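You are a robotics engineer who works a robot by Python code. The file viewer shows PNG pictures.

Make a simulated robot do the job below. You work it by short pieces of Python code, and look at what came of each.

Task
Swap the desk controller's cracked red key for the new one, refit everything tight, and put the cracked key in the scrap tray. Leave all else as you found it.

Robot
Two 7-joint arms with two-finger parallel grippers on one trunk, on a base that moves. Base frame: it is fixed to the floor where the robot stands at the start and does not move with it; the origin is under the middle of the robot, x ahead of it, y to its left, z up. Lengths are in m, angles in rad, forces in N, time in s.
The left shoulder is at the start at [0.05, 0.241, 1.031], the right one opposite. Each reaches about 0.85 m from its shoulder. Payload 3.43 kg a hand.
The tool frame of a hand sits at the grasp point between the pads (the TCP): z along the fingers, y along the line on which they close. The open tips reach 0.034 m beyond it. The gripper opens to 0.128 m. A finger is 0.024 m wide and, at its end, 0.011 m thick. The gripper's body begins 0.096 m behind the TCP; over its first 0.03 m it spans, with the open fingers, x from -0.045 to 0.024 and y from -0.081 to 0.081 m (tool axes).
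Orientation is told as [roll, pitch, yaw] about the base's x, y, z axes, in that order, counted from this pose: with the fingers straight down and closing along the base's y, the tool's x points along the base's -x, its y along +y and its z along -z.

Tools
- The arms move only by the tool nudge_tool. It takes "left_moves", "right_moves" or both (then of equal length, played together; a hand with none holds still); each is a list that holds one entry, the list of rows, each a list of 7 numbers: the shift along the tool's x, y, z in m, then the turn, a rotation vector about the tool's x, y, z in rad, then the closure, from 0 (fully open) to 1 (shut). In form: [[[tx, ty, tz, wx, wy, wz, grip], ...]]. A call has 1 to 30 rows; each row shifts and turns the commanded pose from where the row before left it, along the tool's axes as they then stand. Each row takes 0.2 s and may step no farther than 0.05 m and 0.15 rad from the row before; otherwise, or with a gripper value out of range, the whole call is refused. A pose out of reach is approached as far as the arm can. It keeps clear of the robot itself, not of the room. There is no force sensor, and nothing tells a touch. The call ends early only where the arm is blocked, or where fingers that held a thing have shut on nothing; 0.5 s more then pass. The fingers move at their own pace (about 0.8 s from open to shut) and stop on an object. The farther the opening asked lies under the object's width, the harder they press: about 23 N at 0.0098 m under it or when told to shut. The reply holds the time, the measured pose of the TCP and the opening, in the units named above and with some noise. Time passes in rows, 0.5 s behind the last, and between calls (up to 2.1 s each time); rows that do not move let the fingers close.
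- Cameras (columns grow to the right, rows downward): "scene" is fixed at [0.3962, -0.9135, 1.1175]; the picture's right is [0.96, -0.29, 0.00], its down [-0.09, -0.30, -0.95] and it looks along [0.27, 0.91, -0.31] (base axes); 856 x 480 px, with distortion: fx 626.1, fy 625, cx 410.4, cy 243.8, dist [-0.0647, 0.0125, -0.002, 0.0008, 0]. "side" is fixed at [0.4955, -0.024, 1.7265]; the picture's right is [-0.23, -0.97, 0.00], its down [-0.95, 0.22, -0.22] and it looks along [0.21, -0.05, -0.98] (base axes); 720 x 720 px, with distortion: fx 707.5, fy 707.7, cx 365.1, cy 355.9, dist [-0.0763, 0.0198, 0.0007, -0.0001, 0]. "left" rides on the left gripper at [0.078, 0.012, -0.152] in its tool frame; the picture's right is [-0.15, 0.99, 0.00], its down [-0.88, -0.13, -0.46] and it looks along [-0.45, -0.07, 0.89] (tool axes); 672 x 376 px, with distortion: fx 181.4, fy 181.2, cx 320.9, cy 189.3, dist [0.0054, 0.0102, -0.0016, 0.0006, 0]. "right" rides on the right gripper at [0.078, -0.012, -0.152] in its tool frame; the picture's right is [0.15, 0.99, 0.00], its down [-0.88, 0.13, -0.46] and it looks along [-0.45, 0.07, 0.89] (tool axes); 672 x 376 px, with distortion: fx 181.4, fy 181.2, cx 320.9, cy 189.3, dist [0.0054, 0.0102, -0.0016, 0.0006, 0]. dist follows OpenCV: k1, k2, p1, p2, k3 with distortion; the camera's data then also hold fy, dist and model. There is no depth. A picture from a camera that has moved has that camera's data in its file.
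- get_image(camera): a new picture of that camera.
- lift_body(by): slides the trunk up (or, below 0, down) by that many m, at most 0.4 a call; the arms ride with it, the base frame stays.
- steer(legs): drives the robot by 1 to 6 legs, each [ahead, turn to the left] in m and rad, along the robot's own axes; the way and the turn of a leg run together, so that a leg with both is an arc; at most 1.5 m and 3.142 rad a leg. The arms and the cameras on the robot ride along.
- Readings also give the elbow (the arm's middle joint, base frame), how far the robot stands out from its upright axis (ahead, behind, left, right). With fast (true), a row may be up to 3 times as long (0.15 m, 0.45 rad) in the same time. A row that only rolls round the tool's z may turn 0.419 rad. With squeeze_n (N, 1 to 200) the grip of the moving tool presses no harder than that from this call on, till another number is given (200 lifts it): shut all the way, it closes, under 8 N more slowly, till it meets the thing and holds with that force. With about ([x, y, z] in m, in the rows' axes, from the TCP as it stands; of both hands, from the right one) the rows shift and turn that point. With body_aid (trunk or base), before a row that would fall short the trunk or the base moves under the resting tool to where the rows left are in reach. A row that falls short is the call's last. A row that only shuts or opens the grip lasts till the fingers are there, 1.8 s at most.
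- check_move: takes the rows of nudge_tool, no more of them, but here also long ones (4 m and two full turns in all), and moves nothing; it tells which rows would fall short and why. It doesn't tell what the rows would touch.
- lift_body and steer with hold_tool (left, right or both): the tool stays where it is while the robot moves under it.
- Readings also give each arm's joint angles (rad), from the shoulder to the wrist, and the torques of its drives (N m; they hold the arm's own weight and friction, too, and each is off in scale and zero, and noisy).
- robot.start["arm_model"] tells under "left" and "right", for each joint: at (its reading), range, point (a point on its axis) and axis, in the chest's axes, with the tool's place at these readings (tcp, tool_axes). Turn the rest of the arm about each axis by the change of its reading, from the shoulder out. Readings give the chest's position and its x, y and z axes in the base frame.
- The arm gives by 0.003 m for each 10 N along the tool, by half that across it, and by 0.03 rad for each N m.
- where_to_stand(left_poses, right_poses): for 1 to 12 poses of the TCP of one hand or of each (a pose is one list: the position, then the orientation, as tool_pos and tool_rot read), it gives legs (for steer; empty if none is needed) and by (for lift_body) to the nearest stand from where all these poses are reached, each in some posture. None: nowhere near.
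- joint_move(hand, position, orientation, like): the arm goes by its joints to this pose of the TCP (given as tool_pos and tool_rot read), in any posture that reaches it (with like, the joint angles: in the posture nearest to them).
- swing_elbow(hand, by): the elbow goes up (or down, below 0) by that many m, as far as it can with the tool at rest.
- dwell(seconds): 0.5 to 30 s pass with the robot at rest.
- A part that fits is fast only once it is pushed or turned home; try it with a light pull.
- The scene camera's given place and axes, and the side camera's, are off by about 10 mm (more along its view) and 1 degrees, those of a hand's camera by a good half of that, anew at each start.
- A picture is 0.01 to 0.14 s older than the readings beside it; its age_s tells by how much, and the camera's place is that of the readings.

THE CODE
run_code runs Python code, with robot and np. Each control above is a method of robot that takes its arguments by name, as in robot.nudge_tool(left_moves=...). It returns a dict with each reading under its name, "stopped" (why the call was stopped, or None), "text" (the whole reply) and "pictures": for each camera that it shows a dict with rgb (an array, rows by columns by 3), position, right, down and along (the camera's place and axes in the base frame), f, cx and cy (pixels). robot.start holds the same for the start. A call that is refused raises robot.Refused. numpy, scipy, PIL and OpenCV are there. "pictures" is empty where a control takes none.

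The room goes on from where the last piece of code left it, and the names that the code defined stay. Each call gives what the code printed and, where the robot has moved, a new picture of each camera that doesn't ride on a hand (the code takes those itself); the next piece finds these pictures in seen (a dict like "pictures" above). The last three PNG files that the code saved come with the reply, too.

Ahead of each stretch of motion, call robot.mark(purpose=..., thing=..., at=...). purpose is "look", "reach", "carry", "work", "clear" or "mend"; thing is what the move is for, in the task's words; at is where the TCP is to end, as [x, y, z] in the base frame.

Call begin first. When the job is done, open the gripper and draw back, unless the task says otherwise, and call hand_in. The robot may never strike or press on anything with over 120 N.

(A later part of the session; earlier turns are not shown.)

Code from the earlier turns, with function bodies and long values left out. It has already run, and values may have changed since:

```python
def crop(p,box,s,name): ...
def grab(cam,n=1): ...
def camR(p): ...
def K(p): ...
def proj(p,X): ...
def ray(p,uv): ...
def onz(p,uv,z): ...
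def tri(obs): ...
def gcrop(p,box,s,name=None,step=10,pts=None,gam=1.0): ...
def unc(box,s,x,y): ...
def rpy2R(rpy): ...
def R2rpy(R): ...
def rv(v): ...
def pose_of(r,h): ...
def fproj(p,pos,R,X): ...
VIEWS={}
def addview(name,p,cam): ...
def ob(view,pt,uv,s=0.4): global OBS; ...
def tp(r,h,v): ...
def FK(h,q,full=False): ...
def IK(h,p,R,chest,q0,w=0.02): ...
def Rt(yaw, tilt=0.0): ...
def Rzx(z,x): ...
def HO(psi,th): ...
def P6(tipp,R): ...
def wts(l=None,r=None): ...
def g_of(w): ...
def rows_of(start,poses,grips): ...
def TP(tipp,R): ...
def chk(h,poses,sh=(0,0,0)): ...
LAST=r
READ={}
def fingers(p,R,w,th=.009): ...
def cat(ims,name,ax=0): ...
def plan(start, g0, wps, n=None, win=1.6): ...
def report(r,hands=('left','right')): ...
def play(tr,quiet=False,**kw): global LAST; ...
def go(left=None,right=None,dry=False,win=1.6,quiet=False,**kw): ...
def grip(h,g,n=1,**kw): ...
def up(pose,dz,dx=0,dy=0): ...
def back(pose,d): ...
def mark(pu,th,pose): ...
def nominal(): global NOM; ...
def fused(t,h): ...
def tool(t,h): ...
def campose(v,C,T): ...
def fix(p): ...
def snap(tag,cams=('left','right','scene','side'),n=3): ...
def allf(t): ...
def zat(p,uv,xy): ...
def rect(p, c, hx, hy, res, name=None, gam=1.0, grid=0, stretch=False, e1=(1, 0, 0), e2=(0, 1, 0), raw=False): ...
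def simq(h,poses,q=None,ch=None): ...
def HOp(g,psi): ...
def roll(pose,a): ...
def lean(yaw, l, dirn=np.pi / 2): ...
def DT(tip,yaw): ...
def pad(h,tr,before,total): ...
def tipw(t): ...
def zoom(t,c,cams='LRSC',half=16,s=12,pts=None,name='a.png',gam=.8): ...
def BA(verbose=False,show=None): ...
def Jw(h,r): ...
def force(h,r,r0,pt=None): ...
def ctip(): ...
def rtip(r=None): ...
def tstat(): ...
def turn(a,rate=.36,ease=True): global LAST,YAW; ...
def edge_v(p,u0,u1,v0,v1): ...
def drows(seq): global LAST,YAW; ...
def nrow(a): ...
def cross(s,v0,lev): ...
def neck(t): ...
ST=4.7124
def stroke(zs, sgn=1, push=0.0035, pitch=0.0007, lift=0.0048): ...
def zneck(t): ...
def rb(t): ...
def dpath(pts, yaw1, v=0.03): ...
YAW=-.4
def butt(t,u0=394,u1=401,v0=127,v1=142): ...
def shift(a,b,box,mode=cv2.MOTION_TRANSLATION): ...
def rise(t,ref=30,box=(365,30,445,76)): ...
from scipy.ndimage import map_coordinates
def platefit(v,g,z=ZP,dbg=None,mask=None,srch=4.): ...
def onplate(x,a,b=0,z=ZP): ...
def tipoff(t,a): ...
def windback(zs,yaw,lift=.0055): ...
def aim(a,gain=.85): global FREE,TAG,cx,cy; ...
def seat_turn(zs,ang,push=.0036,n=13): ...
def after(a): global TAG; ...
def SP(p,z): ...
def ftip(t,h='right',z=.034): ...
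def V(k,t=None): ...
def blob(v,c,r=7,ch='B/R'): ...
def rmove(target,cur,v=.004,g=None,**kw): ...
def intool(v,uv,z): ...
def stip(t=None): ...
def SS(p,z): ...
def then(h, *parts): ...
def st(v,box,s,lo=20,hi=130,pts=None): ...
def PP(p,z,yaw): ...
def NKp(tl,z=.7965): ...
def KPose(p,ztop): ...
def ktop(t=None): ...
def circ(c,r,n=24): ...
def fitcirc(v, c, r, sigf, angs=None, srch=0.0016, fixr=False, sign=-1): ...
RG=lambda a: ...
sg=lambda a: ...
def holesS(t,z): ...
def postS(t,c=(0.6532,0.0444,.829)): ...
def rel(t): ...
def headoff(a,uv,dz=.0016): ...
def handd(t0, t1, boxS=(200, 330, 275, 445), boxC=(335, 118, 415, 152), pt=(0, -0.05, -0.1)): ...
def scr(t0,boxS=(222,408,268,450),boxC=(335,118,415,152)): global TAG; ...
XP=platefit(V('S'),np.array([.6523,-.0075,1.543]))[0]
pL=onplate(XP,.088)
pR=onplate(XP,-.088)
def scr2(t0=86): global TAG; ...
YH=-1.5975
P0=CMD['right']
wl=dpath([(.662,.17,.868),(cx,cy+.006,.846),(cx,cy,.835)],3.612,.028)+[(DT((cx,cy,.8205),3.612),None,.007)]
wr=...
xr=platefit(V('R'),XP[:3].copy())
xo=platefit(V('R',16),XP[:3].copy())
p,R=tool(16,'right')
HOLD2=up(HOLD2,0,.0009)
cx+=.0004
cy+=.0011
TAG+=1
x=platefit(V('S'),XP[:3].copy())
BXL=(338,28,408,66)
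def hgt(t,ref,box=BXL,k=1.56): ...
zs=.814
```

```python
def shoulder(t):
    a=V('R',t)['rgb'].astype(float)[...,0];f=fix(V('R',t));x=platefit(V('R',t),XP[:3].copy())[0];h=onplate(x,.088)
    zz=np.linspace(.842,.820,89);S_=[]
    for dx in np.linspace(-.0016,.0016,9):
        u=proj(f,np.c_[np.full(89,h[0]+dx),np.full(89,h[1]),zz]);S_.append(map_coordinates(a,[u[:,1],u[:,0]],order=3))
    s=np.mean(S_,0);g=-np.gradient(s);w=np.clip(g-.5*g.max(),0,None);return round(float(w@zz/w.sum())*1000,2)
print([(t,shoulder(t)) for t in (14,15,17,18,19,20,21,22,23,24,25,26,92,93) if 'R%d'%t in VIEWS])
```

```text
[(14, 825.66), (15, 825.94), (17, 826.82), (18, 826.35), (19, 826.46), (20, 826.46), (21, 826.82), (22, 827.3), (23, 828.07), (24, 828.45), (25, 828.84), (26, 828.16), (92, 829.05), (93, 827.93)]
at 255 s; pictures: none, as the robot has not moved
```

```python
cy=.0813;cx=.6541
zs=.8133
for k in range(3):
    windback(zs,3.612);aim(.088,.6)
    seat_turn(zs,-ST,.0033);o=after(.088);s=shoulder(TAG);print('shoulder',s,'h20',hgt(TAG,20))
    zs-=.000525
    if abs(LAST['left_joint torques'][6])>.2 or np.abs(o).max()>1.6 or s<826.3: break
zoom(TAG,np.r_[pL[:2],.817],'LR',14,16,None,'b.png')
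```

```text
tip [0.6541 0.0807 0.8199] cmd [0.6541 0.0813 0.8188] F [-0.  -0.   0.7] yaw 3.612 q7 1.918 tau7 0.02 open 0.0289 rot [-0.     0.002  0.   ]
  hover 94 off [ 0.5  -0.35]
tip [0.6538 0.0796 0.8122] cmd [0.6538 0.0815 0.8097] F [ 0.1 -0.9  6.6] yaw -1.100 q7 -2.728 tau7 0.03 open 0.0289 rot [-0.01  -0.002  0.001]
  end 95 off [-0.08 -1.39] z 0.8128
shoulder 827.26 h20 1.06
tip [0.6533 0.0812 0.8185] cmd [0.6538 0.0815 0.8183] F [-0.2  0.1  0.7] yaw 3.612 q7 1.908 tau7 -0.03 open 0.0289 rot [-0.002  0.002 -0.003]
  hover 96 off [-0.39  0.26]
tip [0.6539 0.0794 0.8122] cmd [0.654  0.0814 0.8092] F [-0.1 -0.3  5.8] yaw -1.100 q7 -2.731 tau7 -0.04 open 0.0289 rot [-0.004  0.     0.   ]
  end 97 off [ 0.07 -0.99] z 0.8116
shoulder 826.95 h20 0.2
tip [0.6537 0.0816 0.8174] cmd [0.654  0.0814 0.8177] F [ 0.3 -0.1 -0.5] yaw 3.612 q7 1.899 tau7 0.0 open 0.0289 rot [-0.003  0.001 -0.001]
  hover 98 off [-0.15 -0.92]
tip [0.6549 0.0798 0.8102] cmd [0.6541 0.0819 0.8087] F [-0.5 -0.8  8. ] yaw -1.100 q7 -2.728 tau7 -0.03 open 0.0289 rot [-0.005 -0.001  0.003]
  end 99 off [ 0.03 -1.23] z 0.8107
shoulder 826.39 h20 -0.31
at 276 s; pictures: scene, side, b.png
```

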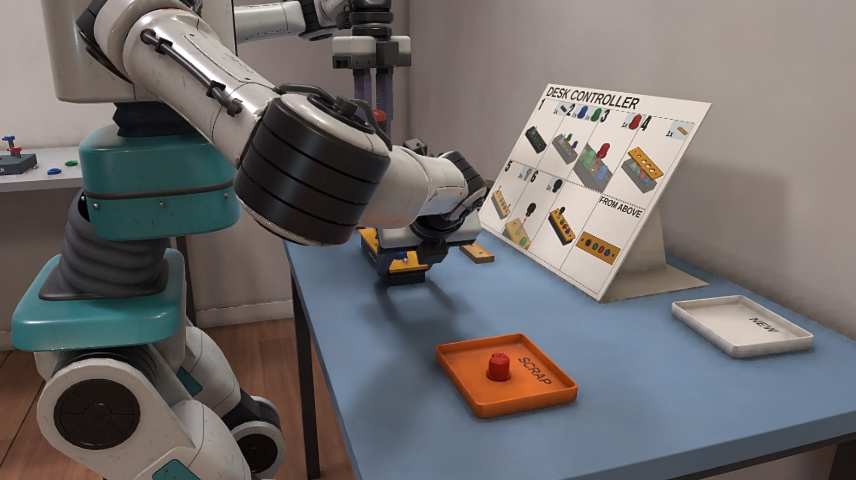

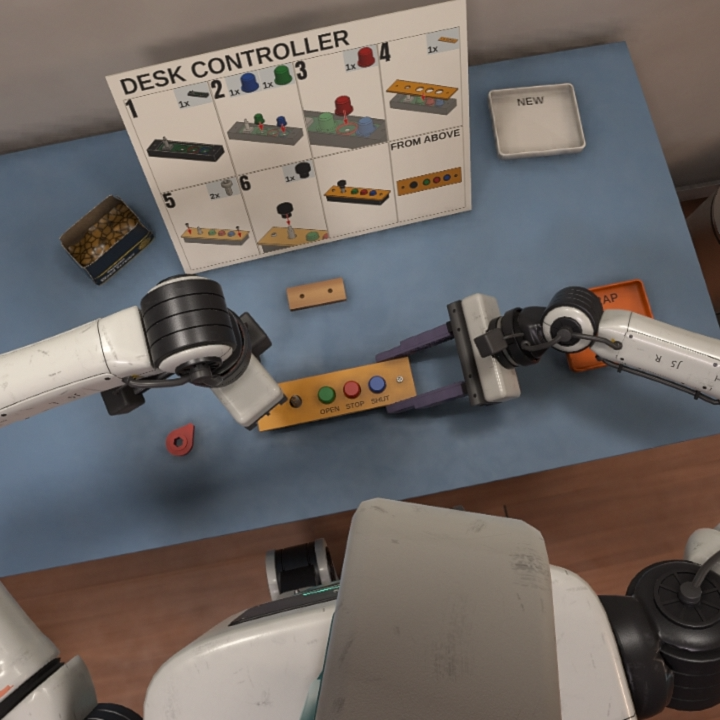

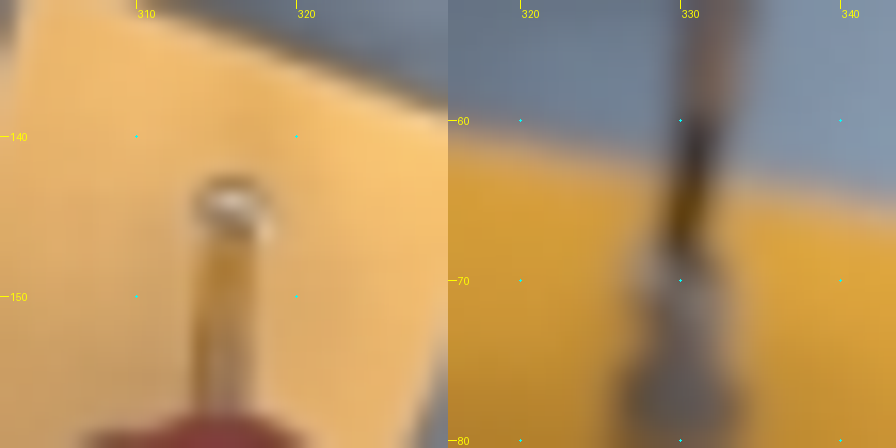

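```python
def creep(step=np.pi/4,lim=.16,ymin=-1.11,first=None):
    while YAW-step>=ymin:
        a=first or step;first=None
        t=ctip()-[0,0,.0007*a/6.283]
        drows([(t,-a,int(np.ceil(a/.41)) if a<1 else nrow(a))])
        if abs(LAST['left_joint torques'][6]-.04)>lim: return True
    return False
cy=.0814
zs=.8112
windback(zs,3.612);aim(.088,.5)
drows([((cx,cy,zs+.0042),0,1),((cx,cy,zs+.0015),0,1),((cx,cy,zs-.004),0,1),(None,-np.pi/2,5)])
print(abs(LAST['left_joint torques'][6]-.04)>.16 or creep())
o=after(.088);print('shoulder',shoulder(TAG),'h20',hgt(TAG,20) if YAW<-1 else None)
```

```text
tip [0.6535 0.081  0.8178] cmd [0.6541 0.0814 0.8167] F [-0.2 -0.   0.7] yaw 3.612 q7 1.892 tau7 0.0 open 0.0289 rot [-0.002  0.001  0.   ]
  hover 100 off [-0.69  0.33]
tip [0.655  0.0816 0.8124] cmd [0.6545 0.0812 0.8072] F [0.5 1.6 8.7] yaw 2.041 q7 0.375 tau7 0.02 open 0.0289 rot [ 0.001 -0.009 -0.003]
tip [0.6543 0.0805 0.8102] cmd [0.6545 0.0812 0.8071] F [-0.   1.3  9.1] yaw 1.256 q7 -0.393 tau7 -0.02 open 0.0289 rot [ 0.006 -0.008  0.005]
tip [0.6558 0.0804 0.8109] cmd [0.6545 0.0812 0.807 ] F [ 0.6  1.1 11. ] yaw 0.470 q7 -1.175 tau7 0.05 open 0.0289 rot [ 0.006 -0.008  0.004]
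tip [0.6542 0.0798 0.8108] cmd [0.6545 0.0812 0.8069] F [ 0.6 -0.1  6.5] yaw -0.315 q7 -1.953 tau7 -0.03 open 0.0289 rot [-0.003 -0.006  0.003]
tip [0.6546 0.0795 0.8108] cmd [0.6545 0.0812 0.8068] F [ 0.  -0.6  8.5] yaw -1.100 q7 -2.73 tau7 0.01 open 0.0289 rot [-0.005 -0.007 -0.004]
False
  end 101 off [ 0.17 -0.99] z 0.8108
shoulder 825.84 h20 -1.01
at 284 s; pictures: scene, side
```

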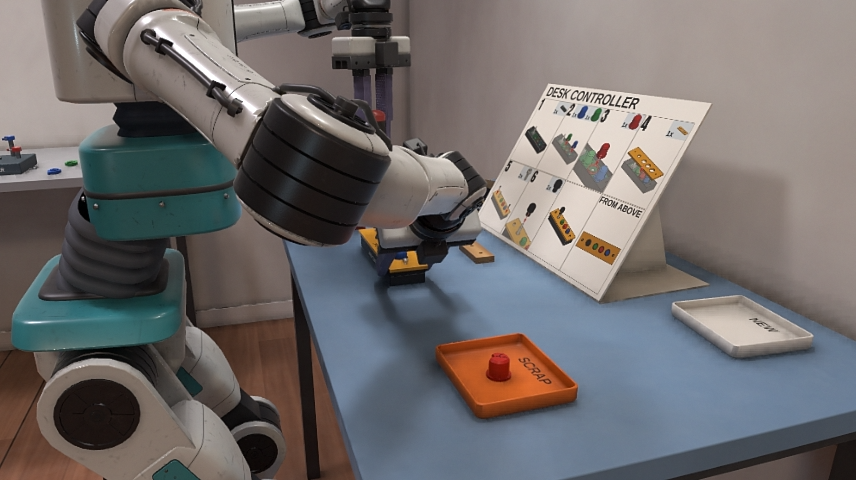

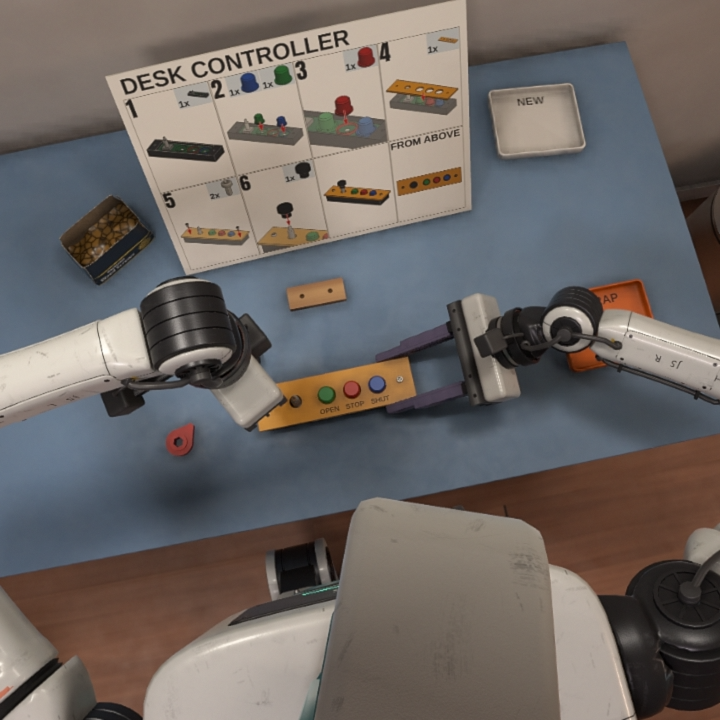

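```python
zs=.8108
windback(zs,3.612);aim(.088,.5)
drows([((cx,cy,zs+.0042),0,1),((cx,cy,zs+.0015),0,1),((cx,cy,zs-.0043),0,1),(None,-np.pi/6,2)])
print(abs(LAST['left_joint torques'][6]-.04)>.14 or creep(np.pi/6,.14))
o=after(.088);print('shoulder',shoulder(TAG),LAST['right_joint torques'])
zoom(TAG,np.r_[pL[:2],.817],'LR',14,16,None,'b.png')
```

```text
tip [0.6539 0.0819 0.8175] cmd [0.6545 0.0812 0.8163] F [ 0.1 -0.1 -0.5] yaw 3.612 q7 1.876 tau7 -0.05 open 0.0289 rot [ 0.002  0.001 -0.001]
  hover 102 off [ 0.15 -0.16]
tip [0.6545 0.0811 0.8117] cmd [0.6544 0.0813 0.8065] F [-0.6  0.3 10.2] yaw 3.088 q7 1.384 tau7 0.08 open 0.0289 rot [ 0.006 -0.003 -0.   ]
tip [0.6556 0.0794 0.811 ] cmd [0.6544 0.0813 0.8064] F [-0.7  0.5  8.6] yaw 2.565 q7 0.873 tau7 -0.02 open 0.0289 rot [-0.004  0.001  0.001]
tip [0.6545 0.0807 0.8111] cmd [0.6544 0.0813 0.8064] F [0.2 0.5 8.3] yaw 2.041 q7 0.372 tau7 0.02 open 0.0289 rot [ 0.005 -0.005  0.001]
tip [0.6562 0.0797 0.811 ] cmd [0.6544 0.0813 0.8063] F [0.2 1.1 8.9] yaw 1.518 q7 -0.14 tau7 -0.13 open 0.0289 rot [ 0.001 -0.009  0.007]
True
  end 103 off [0.83 0.26] z 0.8108
shoulder 825.47 [8.23, 3.1, 5.65, 1.93, 0.22, -0.59, 0.24]
at 291 s; pictures: scene, side, b.png
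```

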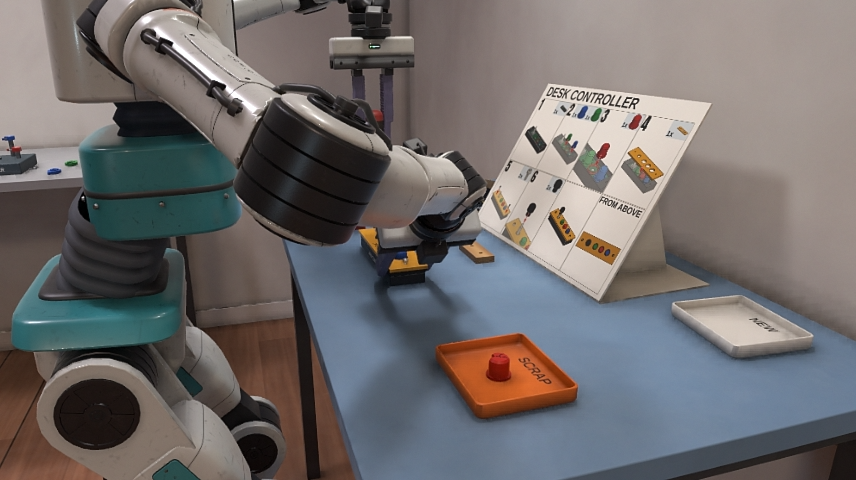

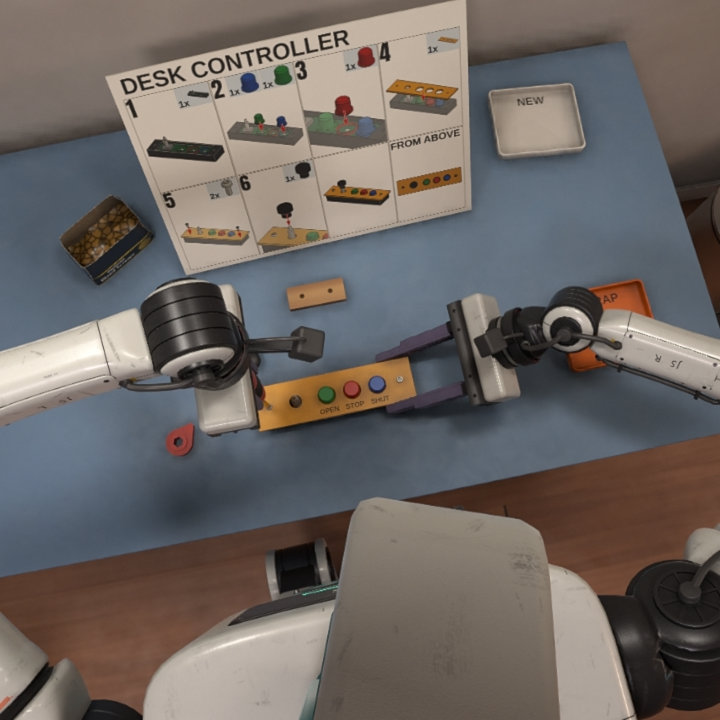

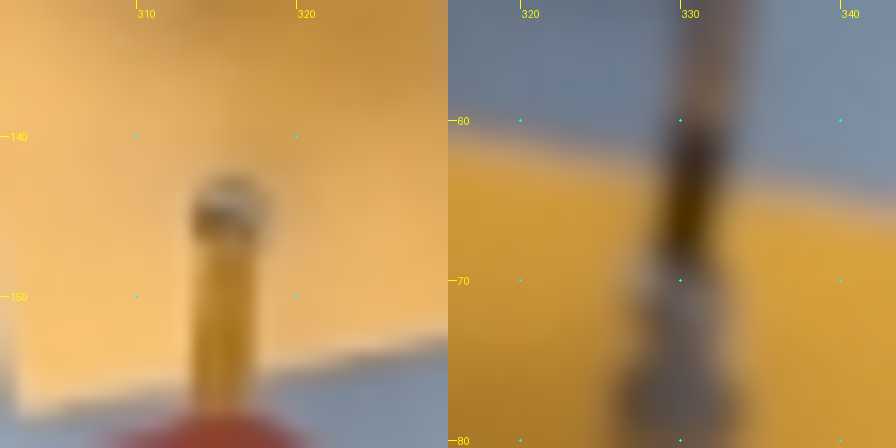

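```python
for k in range(3):
    drows([(ctip()-[0,0,.0003 if k==0 else 0],-.15,1)])
    if LAST['left_joint torques'][6]<-.27: break
o=after(.088);print('shoulder',shoulder(TAG),LAST['right_joint torques'])
zoom(TAG,np.r_[pL[:2],.817],'LR',14,16,None,'b.png')
```

```text
tip [0.656  0.0807 0.8104] cmd [0.6544 0.0813 0.806 ] F [-0.   0.8  8.9] yaw 1.368 q7 -0.297 tau7 0.0 open 0.0289 rot [ 0.003 -0.005  0.001]
tip [0.6549 0.0804 0.8101] cmd [0.6544 0.0813 0.806 ] F [-0.3  0.3  8.7] yaw 1.218 q7 -0.452 tau7 -0.07 open 0.0289 rot [-0.007  0.001  0.003]
tip [0.6562 0.0804 0.8103] cmd [0.6544 0.0813 0.806 ] F [-0.2  0.3  7.8] yaw 1.068 q7 -0.588 tau7 -0.23 open 0.0289 rot [ 0.001 -0.003  0.006]
  end 104 off [ 1.14 -0.71] z 0.8102
shoulder 825.56 [8.19, 3.59, 5.69, 1.51, 0.4, -0.42, 0.21]
at 293 s; pictures: scene, side, b.png
```

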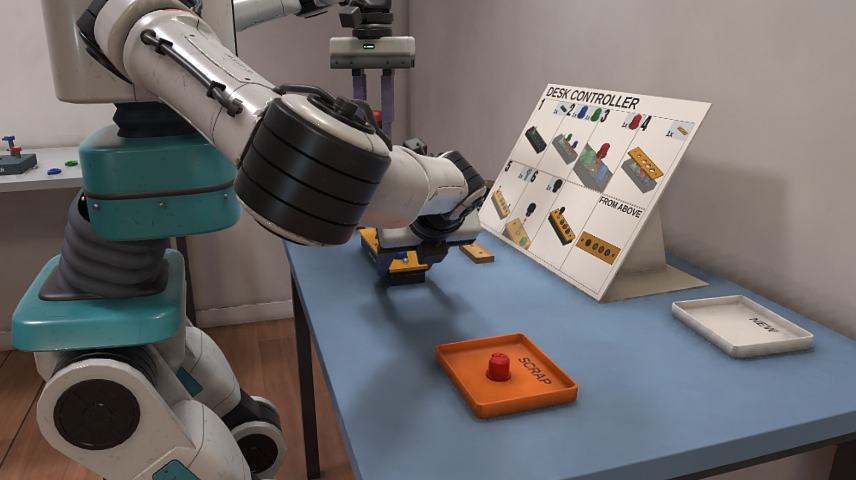

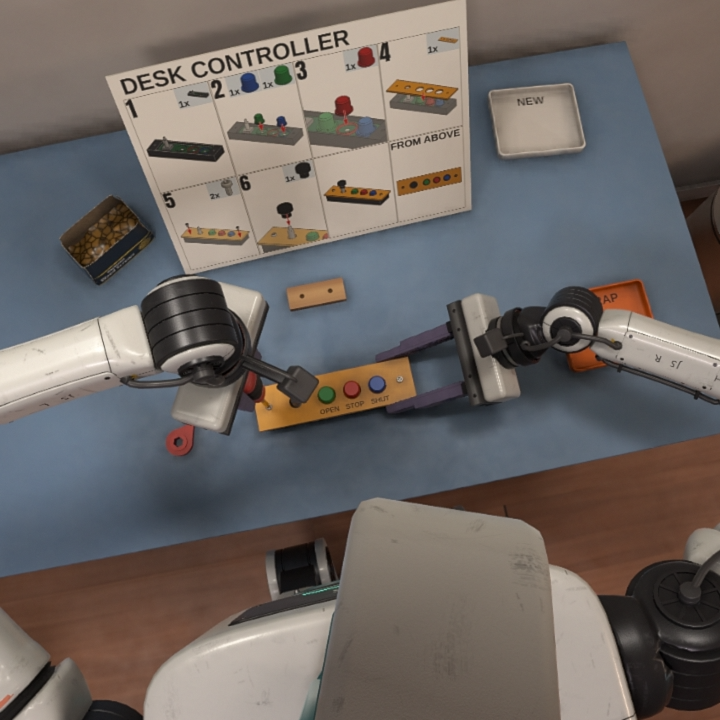

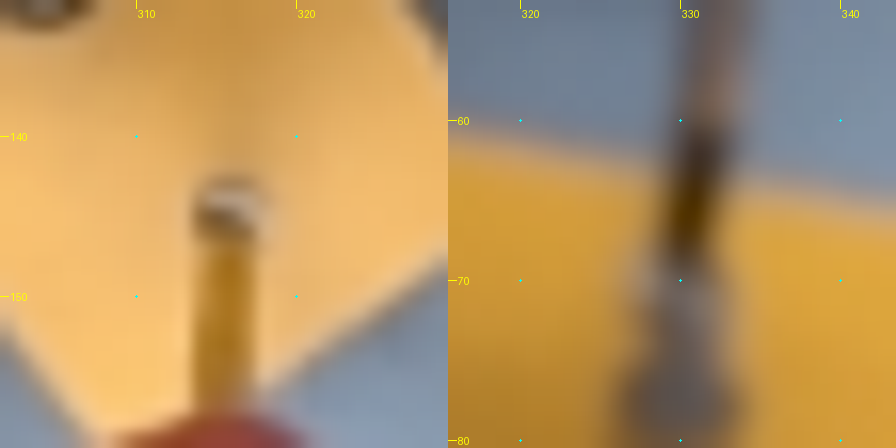

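```python
drows([(None,-.1,1)])
o=after(.088);print('shoulder',shoulder(TAG),LAST['right_joint torques'])
snap(TAG,('side',),3);print(platefit(V('S'),XP[:3].copy()))
cat([gcrop(V('L',t),(290,130,345,215),8,None,10,gam=.7) for t in (103,104,TAG)],'a.png')
cat([gcrop(V('R',t),(318,45,343,80),16,None,10,gam=.7) for t in (103,104,TAG)],'b.png')
```

```text
tip [0.6555 0.0812 0.8111] cmd [0.6544 0.0813 0.806 ] F [-0.4  0.2  9. ] yaw 0.968 q7 -0.691 tau7 -0.16 open 0.0289 rot [0.003 0.002 0.006]
  end 105 off [ 1.25 -0.92] z 0.8101
shoulder 825.37 [8.71, 3.08, 5.52, 1.23, 0.29, -0.36, 0.18]
(array([ 0.652 , -0.0073,  1.5482,  0.1062]), 121, 0.03897949100153873)
at 294 s; pictures: scene, side, a.png, b.png
```

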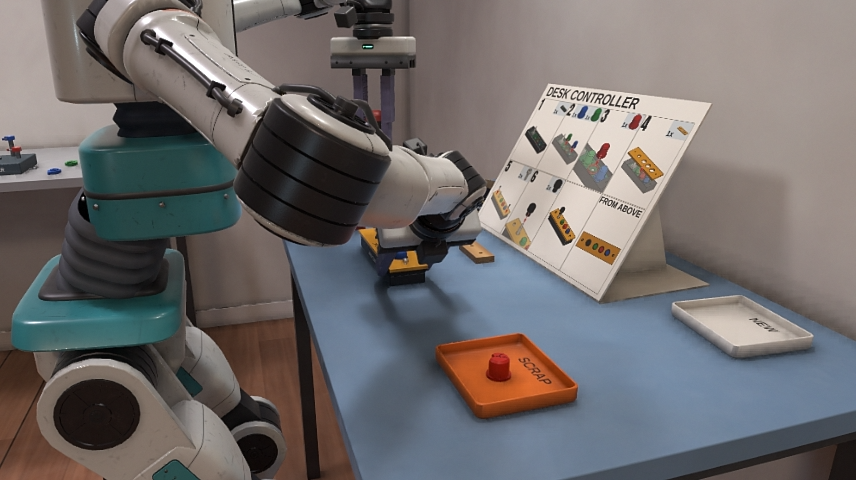

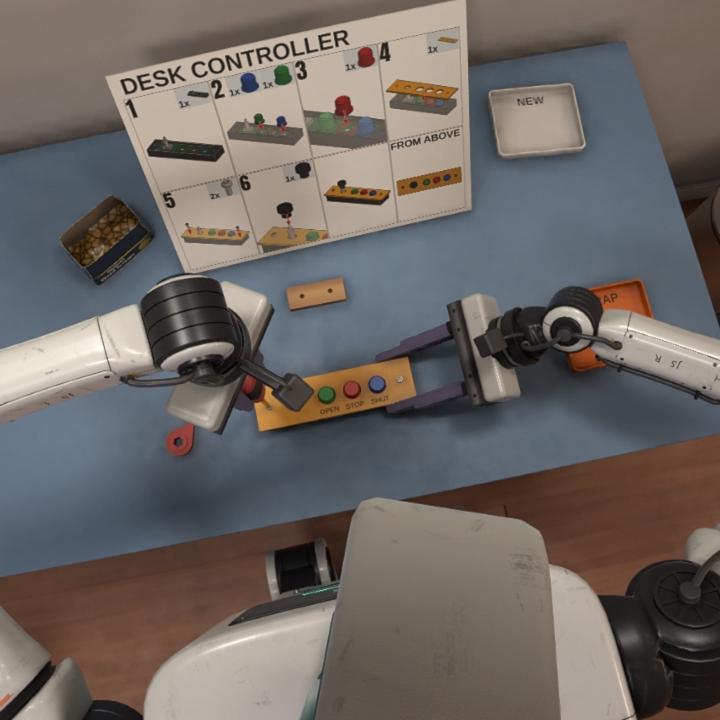

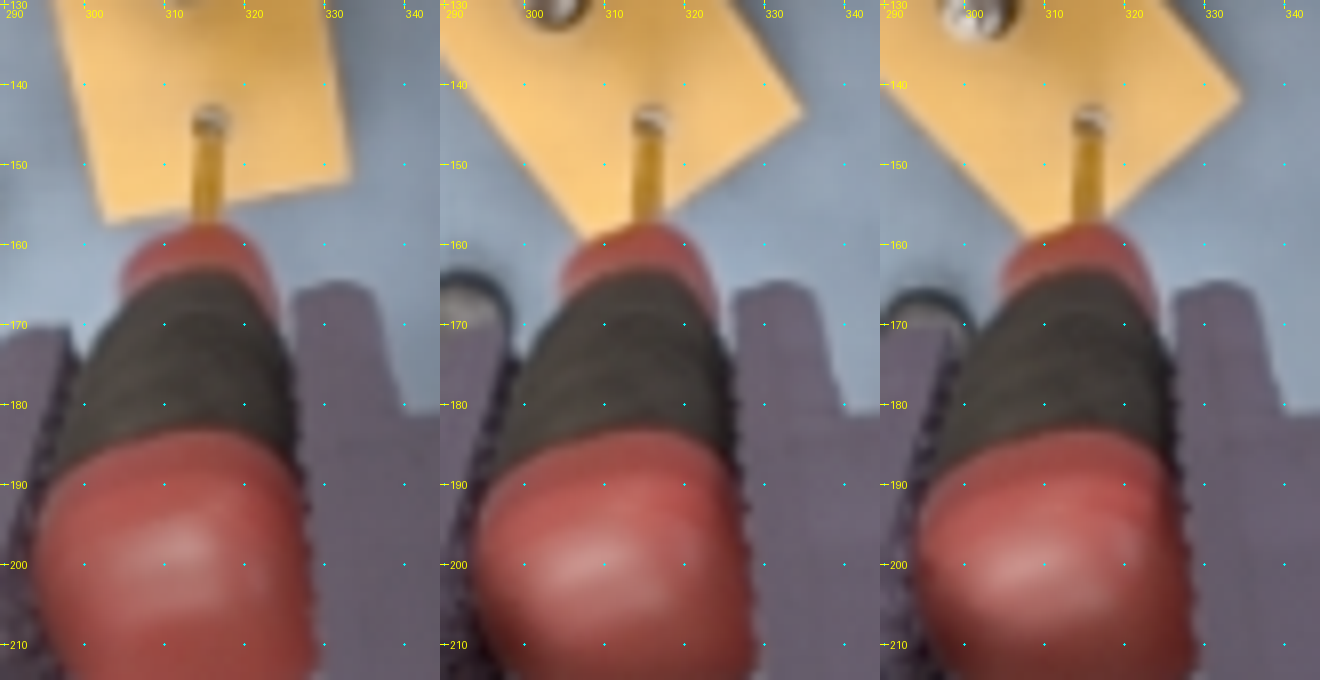

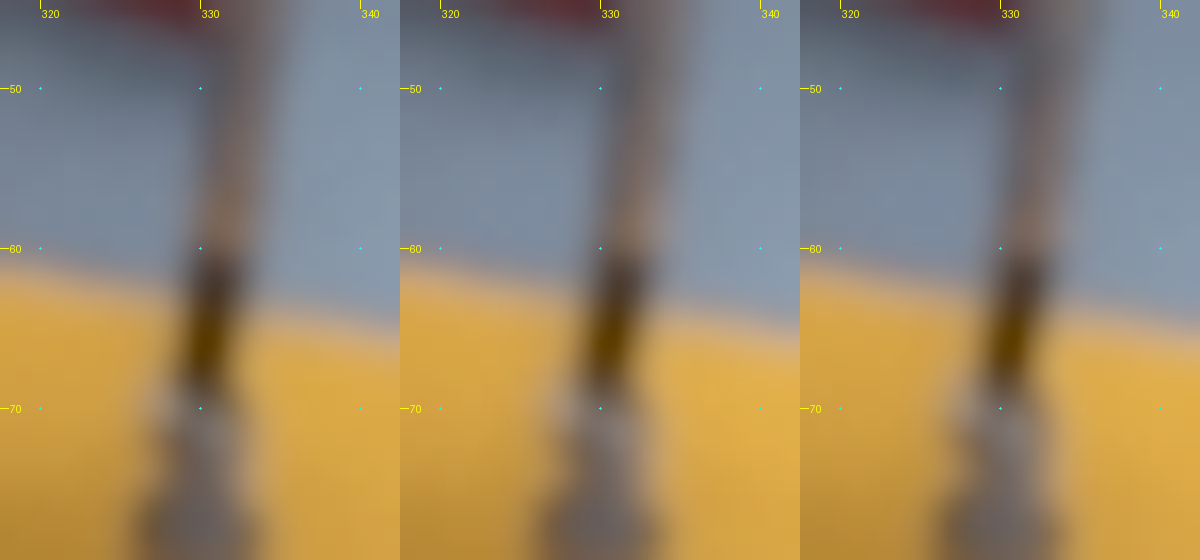

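```python
def bladew(t):
    a=V('R',t)['rgb'].astype(float)[...,0];s=a[66,324:337];bg=(s[:2].mean()+s[-2:].mean())/2;return round(float((1-s/bg).sum()),2)
print([(t,round(float(READ[str(t)]['left_tool_rot'][2]),2),bladew(t)) for t in (97,99,101,103,104,105)])
for k in range(3):
    drows([(ctip()-[0,0,.0002],-.2,1)])
    o=after(.088);print('shoulder',shoulder(TAG),'blade',bladew(TAG),LAST['right_joint torques'])
    if LAST['left_joint torques'][6]<-.33 or shoulder(TAG)>826: break
cat([gcrop(V('R',t),(318,45,343,80),12,None,10,gam=.7) for t in range(104,TAG+1)],'b.png')
```

```text
[(97, -1.1, 2.41), (99, -1.1, 2.24), (101, -1.1, 2.18), (103, 1.52, 2.85), (104, 1.07, 2.84), (105, 0.97, 2.73)]
tip [0.656  0.0804 0.8099] cmd [0.6544 0.0813 0.8058] F [-0.2  0.2 10.4] yaw 0.768 q7 -0.88 tau7 -0.21 open 0.0289 rot [-0.006 -0.003  0.013]
  end 106 off [ 1.33 -0.84] z 0.8103
shoulder 825.43 blade 2.53 [8.61, 3.05, 5.36, 1.37, 0.2, -0.34, 0.26]
tip [0.6544 0.0804 0.809 ] cmd [0.6544 0.0813 0.8056] F [-0.  -0.6 11. ] yaw 0.568 q7 -1.087 tau7 -0.14 open 0.0289 rot [-0.013 -0.006  0.009]
  end 107 off [ 1.67 -1.26] z 0.8094
shoulder 825.56 blade 2.2 [8.04, 3.48, 5.51, 1.54, 0.05, -0.57, 0.29]
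tip [0.655  0.0797 0.8105] cmd [0.6544 0.0813 0.8054] F [ 0.2 -0.6 13.9] yaw 0.368 q7 -1.281 tau7 -0.32 open 0.0289 rot [-0.005 -0.003  0.01 ]
  end 108 off [ 1.39 -1.05] z 0.81
shoulder 825.38 blade 2.29 [8.6, 3.7, 5.36, 1.46, -0.03, -0.41, 0.29]
at 296 s; pictures: scene, side, b.png
```

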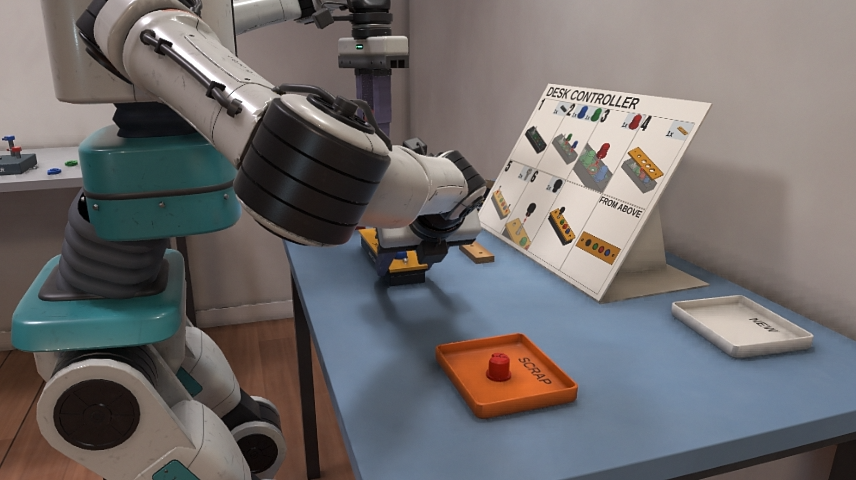

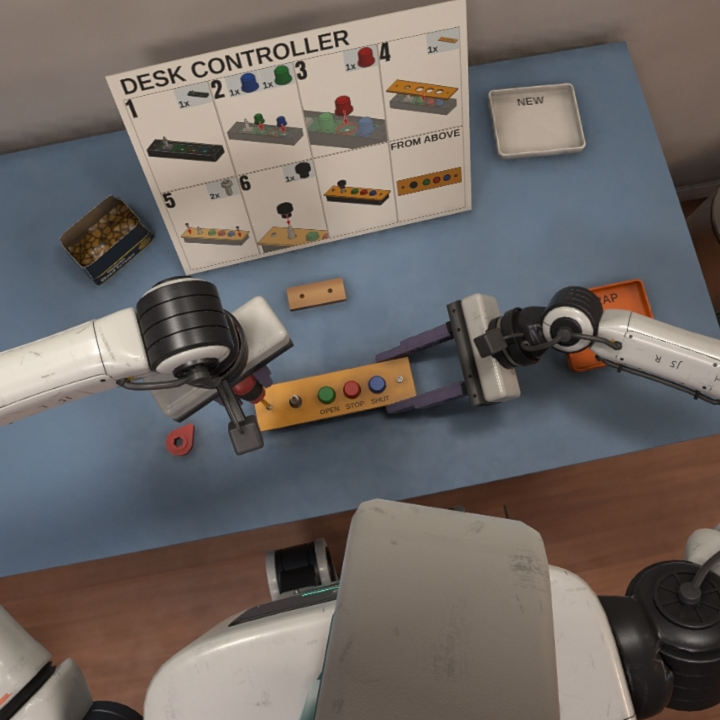

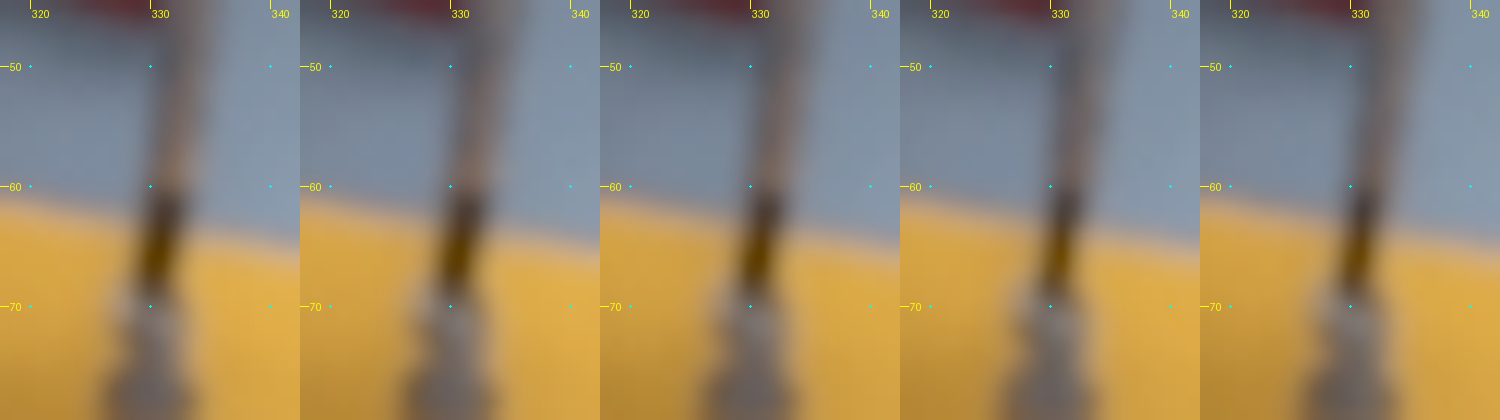

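```python
t0=TAG
for k in range(4):
    drows([(ctip()-[0,0,.0001],-.2,1)])
    o=after(.088);print('shoulder',shoulder(TAG),'blade',bladew(TAG),LAST['right_joint torques'],'handle',shift(V('L',103),V('L'),(297,160,325,200)).round(2))
    if LAST['left_joint torques'][6]<-.45 or shoulder(TAG)>825.9: break
cat([gcrop(V('R',t),(318,45,343,80),12,None,10,gam=.7) for t in range(t0,TAG+1)],'b.png')
```

```text
tip [0.6548 0.0794 0.8104] cmd [0.6544 0.0813 0.8053] F [-0.3 -0.7 14. ] yaw 0.168 q7 -1.475 tau7 -0.26 open 0.0289 rot [-0.005 -0.002  0.013]
  end 109 off [ 1.24 -0.77] z 0.8106
shoulder 825.38 blade 2.6 [8.71, 3.47, 5.29, 1.19, -0.02, -0.19, 0.3] handle [-0.32  0.35]
tip [0.6546 0.0793 0.8105] cmd [0.6544 0.0813 0.8052] F [-0.1 -0.3 12.9] yaw -0.032 q7 -1.677 tau7 -0.34 open 0.0289 rot [-0.011 -0.002  0.01 ]
  end 110 off [ 1.34 -1.2 ] z 0.8096
shoulder 825.52 blade 2.96 [7.8, 4.05, 5.48, 1.33, 0.15, -0.52, 0.21] handle [-0.13  0.2 ]
tip [0.6555 0.0784 0.8111] cmd [0.6544 0.0813 0.8051] F [-0.8 -0.1 10.6] yaw -0.232 q7 -1.878 tau7 -0.42 open 0.0289 rot [-0.002  0.001  0.008]
  end 111 off [ 1.07 -0.98] z 0.8103
shoulder 825.25 blade 3.09 [8.33, 3.58, 5.37, 0.94, -0.03, -0.39, 0.26] handle [-0.1  -0.25]
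tip [0.6543 0.0784 0.8104] cmd [0.6544 0.0813 0.805 ] F [-0.1 -0.6 10.9] yaw -0.432 q7 -2.07 tau7 -0.49 open 0.0289 rot [-0.012 -0.002  0.017]
  end 112 off [ 0.91 -0.94] z 0.8106
shoulder 825.39 blade 3.0 [8.03, 4.12, 5.48, 1.17, 0.02, -0.51, 0.25] handle [-0.11  0.11]
at 298 s; pictures: scene, side, b.png
```

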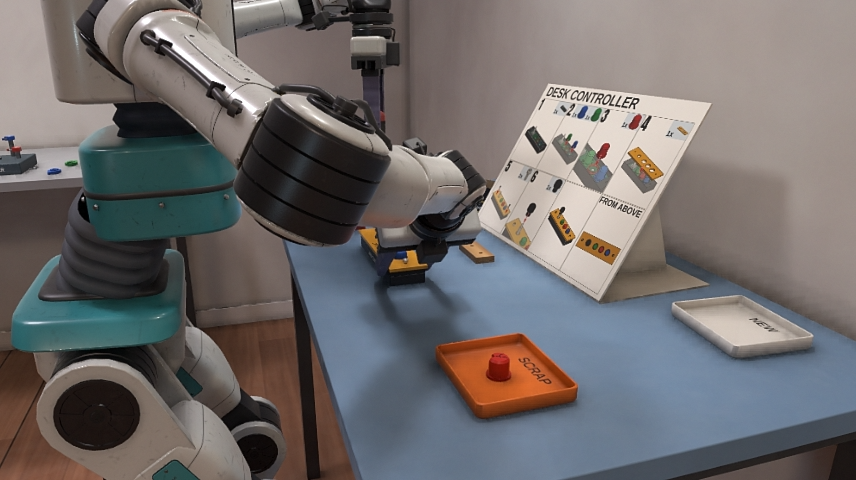

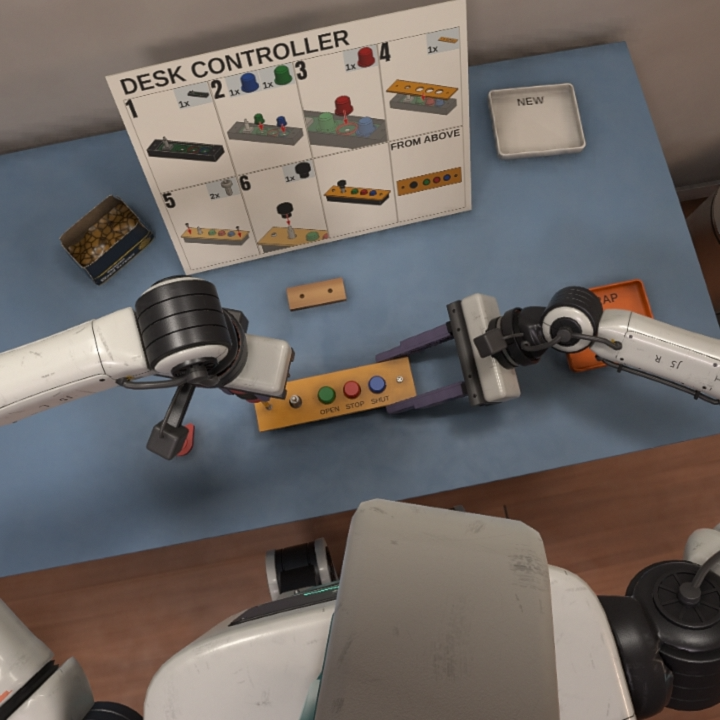

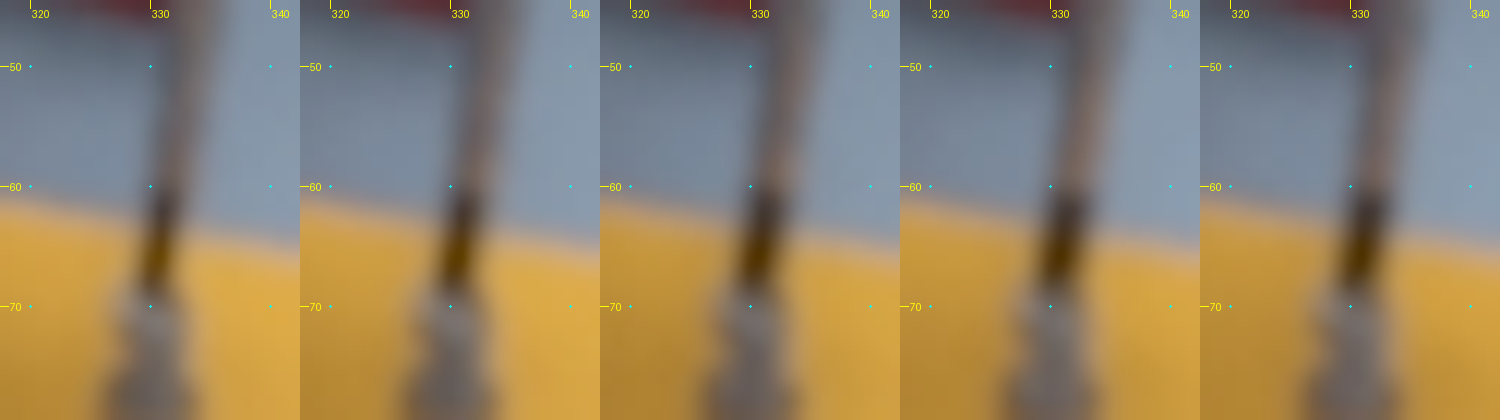

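```python
t0=TAG
for k in range(3):
    drows([(ctip()-[0,0,.0002],-.2,1)])
    o=after(.088);print('shoulder',shoulder(TAG),'blade',bladew(TAG),LAST['right_joint torques'],'handle',shift(V('L',103),V('L'),(297,160,325,200)).round(2))
    if not(-.62<LAST['left_joint torques'][6]<-.3) or shoulder(TAG)>825.9 or LAST['left_opening']>.0291: break
cat([gcrop(V('R',t),(318,45,343,80),12,None,10,gam=.7) for t in range(t0,TAG+1)],'b.png')
```

```text
tip [0.6547 0.0795 0.8087] cmd [0.6544 0.0813 0.8048] F [-0.5  0.  10.7] yaw -0.632 q7 -2.265 tau7 -0.51 open 0.0289 rot [-0.002  0.002  0.016]
  end 113 off [ 1.22 -1.44] z 0.8094
shoulder 825.0 blade 2.8 [8.35, 3.88, 5.38, 0.63, 0.08, -0.38, 0.21] handle [-0.22  0.02]
tip [0.6552 0.0786 0.8097] cmd [0.6544 0.0813 0.8046] F [-0.3 -0.3 13.4] yaw -0.832 q7 -2.449 tau7 -0.54 open 0.0289 rot [-0.002 -0.007  0.02 ]
  end 114 off [ 0.96 -1.28] z 0.8101
shoulder 824.83 blade 2.5 [8.63, 3.79, 5.14, 0.84, -0.23, -0.36, 0.31] handle [-0.18  0.24]
tip [0.655  0.0787 0.8097] cmd [0.6544 0.0813 0.8044] F [ 0.1 -0.4 13.9] yaw -1.032 q7 -2.656 tau7 -0.42 open 0.0289 rot [-0.002 -0.005  0.012]
  end 115 off [ 0.87 -1.45] z 0.8096
shoulder 824.95 blade 2.23 [8.14, 3.74, 4.88, 0.88, -0.2, -0.43, 0.31] handle [-0.75  0.19]
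at 300 s; pictures: scene, side, b.png
```

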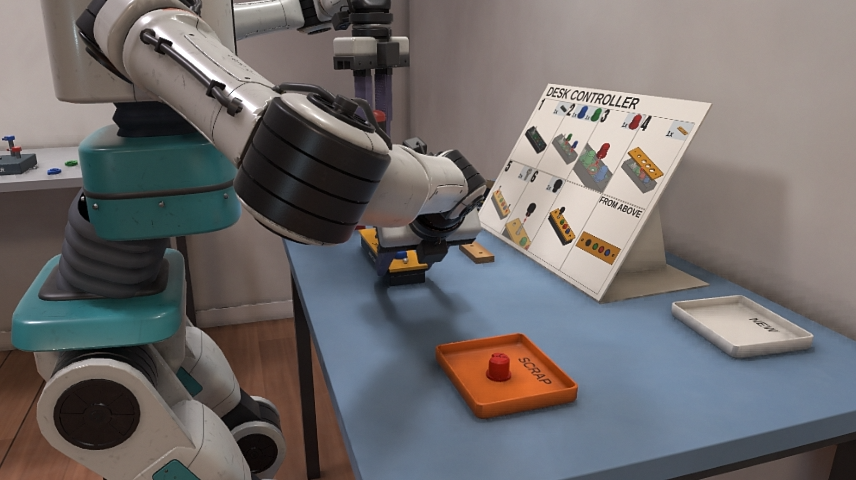

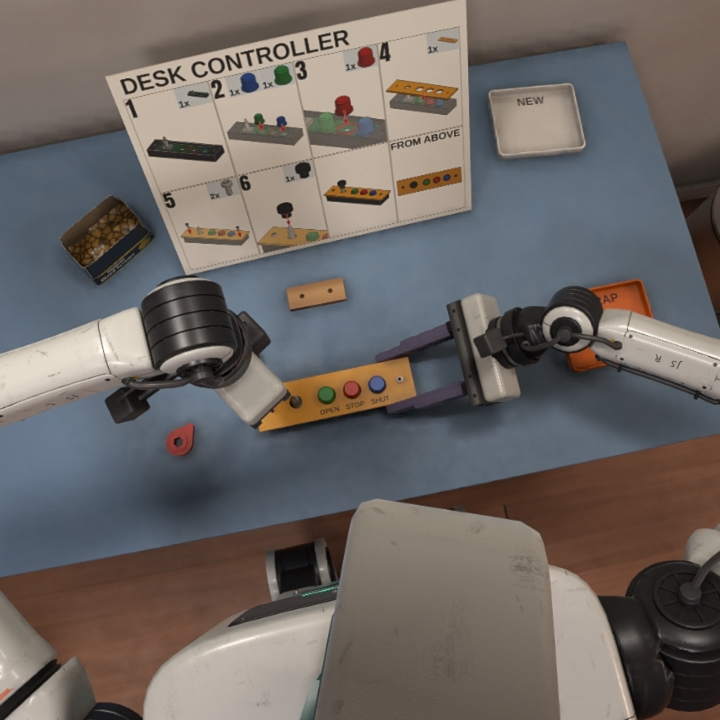

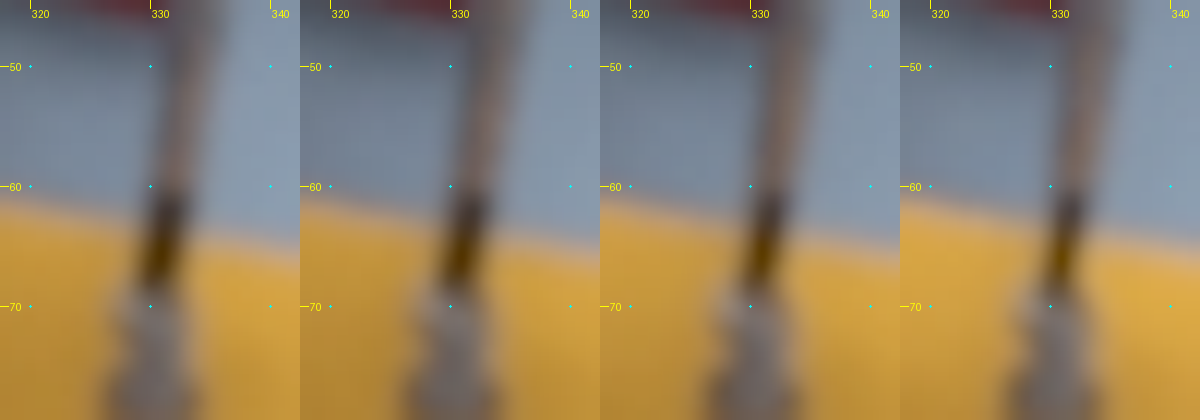

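```python
snap(TAG,('side',),4);x=platefit(V('S'),XP[:3].copy());print(x,onplate(x[0],-.088))
print('body shift',shift(V('C',90),V('C'),(392,276,428,290)).round(2))
print('right head',blob(V('S'),np.r_[pR[:2],.8165],6)[0],blob(V('S',91),np.r_[pR[:2],.8165],6)[0])
for t in (91,TAG):
    xr=platefit(V('R',t),XP[:3].copy())[0];print(t,((blob(V('R',t),onplate(xr,-.088,0,.8160),8)[0]-onplate(xr,-.088))*1e3).round(2))
cat([zoom(t,np.r_[pR[:2],.817],'RCS',14,14,None,None) for t in (91,TAG)],'b.png',1)
```

```text
(array([ 0.6517, -0.0074,  1.5501,  0.0975]), 122, 0.04585336343870991) [ 0.6499 -0.0954  0.8106]
body shift [-0.08 -0.  ]
right head [ 0.6503 -0.0959  0.8165] [ 0.6503 -0.0958  0.8165]
91 [-0.3   0.43  5.4 ]
115 [0.14 0.55 5.4 ]
at 300 s; pictures: b.png
```

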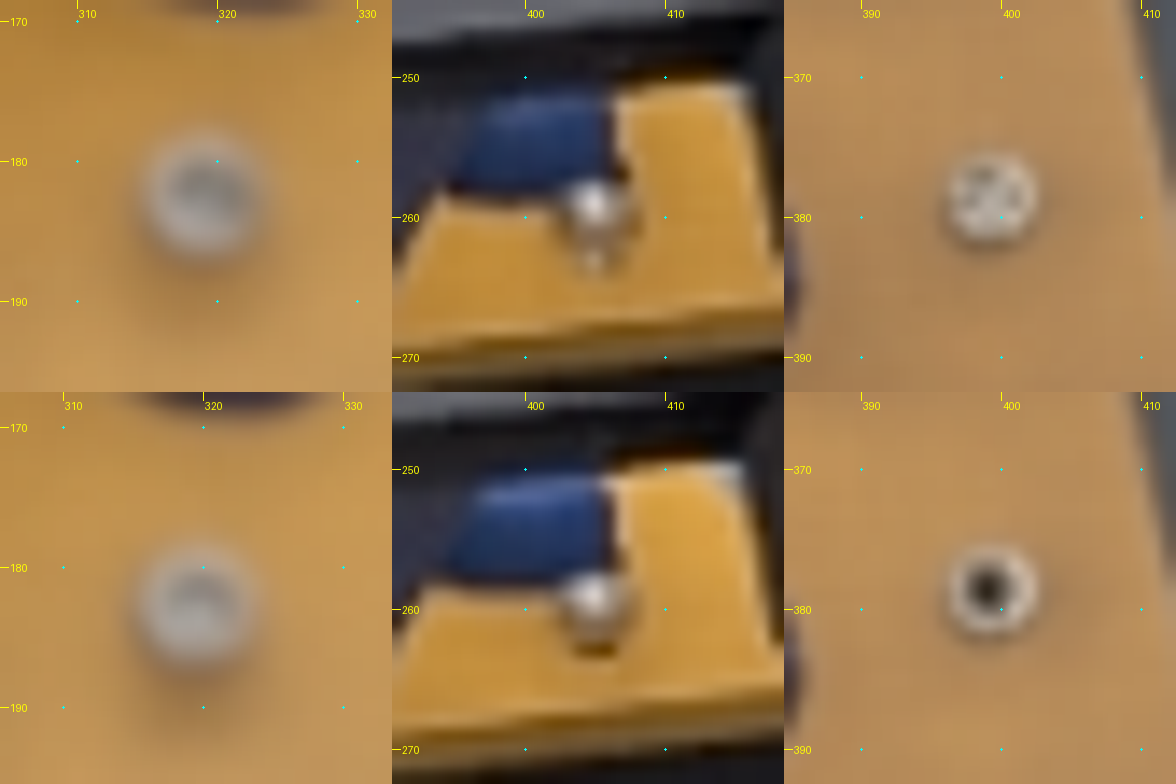

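```python
ts=(91,103,110,112,113,114,115)
cat([cat([gcrop(V('C',t),(398,253,412,273),14,None,5) for t in ts],None),cat([gcrop(V('R',t),(312,174,326,194),14,None,5) for t in ts],None)],'a.png',1)
for t in ts:
    xr=platefit(V('R',t),XP[:3].copy())[0];print(t,((blob(V('R',t),onplate(xr,-.088,0,.8160),8)[0]-onplate(xr,-.088))*1e3).round(2),'head',shift(V('C',91),V('C',t),(401,256,409,263)).round(2),'plate end',shift(V('C',91),V('C',t),(386,264,416,274)).round(2),'body',shift(V('C',91),V('C',t),(392,276,428,290)).round(2))
cat([gcrop(V('S',t),(391,370,408,387),14,None,5) for t in (6,39,90,91,105,115)],'b.png')
cat([gcrop(V('C',t),(380,245,435,295),12,None,5,gam=.7) for t in (91,115)],'c.png')
```

```text
91 [-0.3   0.43  5.4 ] head [-0.13  0.08] plate end [ 0.04 -0.02] body [-0.02  0.04]
103 [0.11 0.54 5.4 ] head [-0.23  0.07] plate end [-0.1  -0.13] body [-0.04  0.05]
110 [0.22 0.66 5.4 ] head [-0.33 -0.03] plate end [-0.39 -0.21] body [-0.14  0.13]
112 [0.27 0.57 5.4 ] head [-0.43 -0.08] plate end [-0.41 -0.27] body [-0.16  0.15]
113 [0.27 0.5  5.4 ] head [-0.42 -0.09] plate end [-0.45 -0.26] body [-0.18  0.14]
114 [0.26 0.63 5.4 ] head [-0.45 -0.1 ] plate end [-0.44 -0.34] body [-0.19  0.14]
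115 [0.14 0.55 5.4 ] head [-0.44 -0.15] plate end [-0.33 -0.4 ] body [-0.19  0.15]
at 300 s; pictures: a.png, b.png, c.png
```

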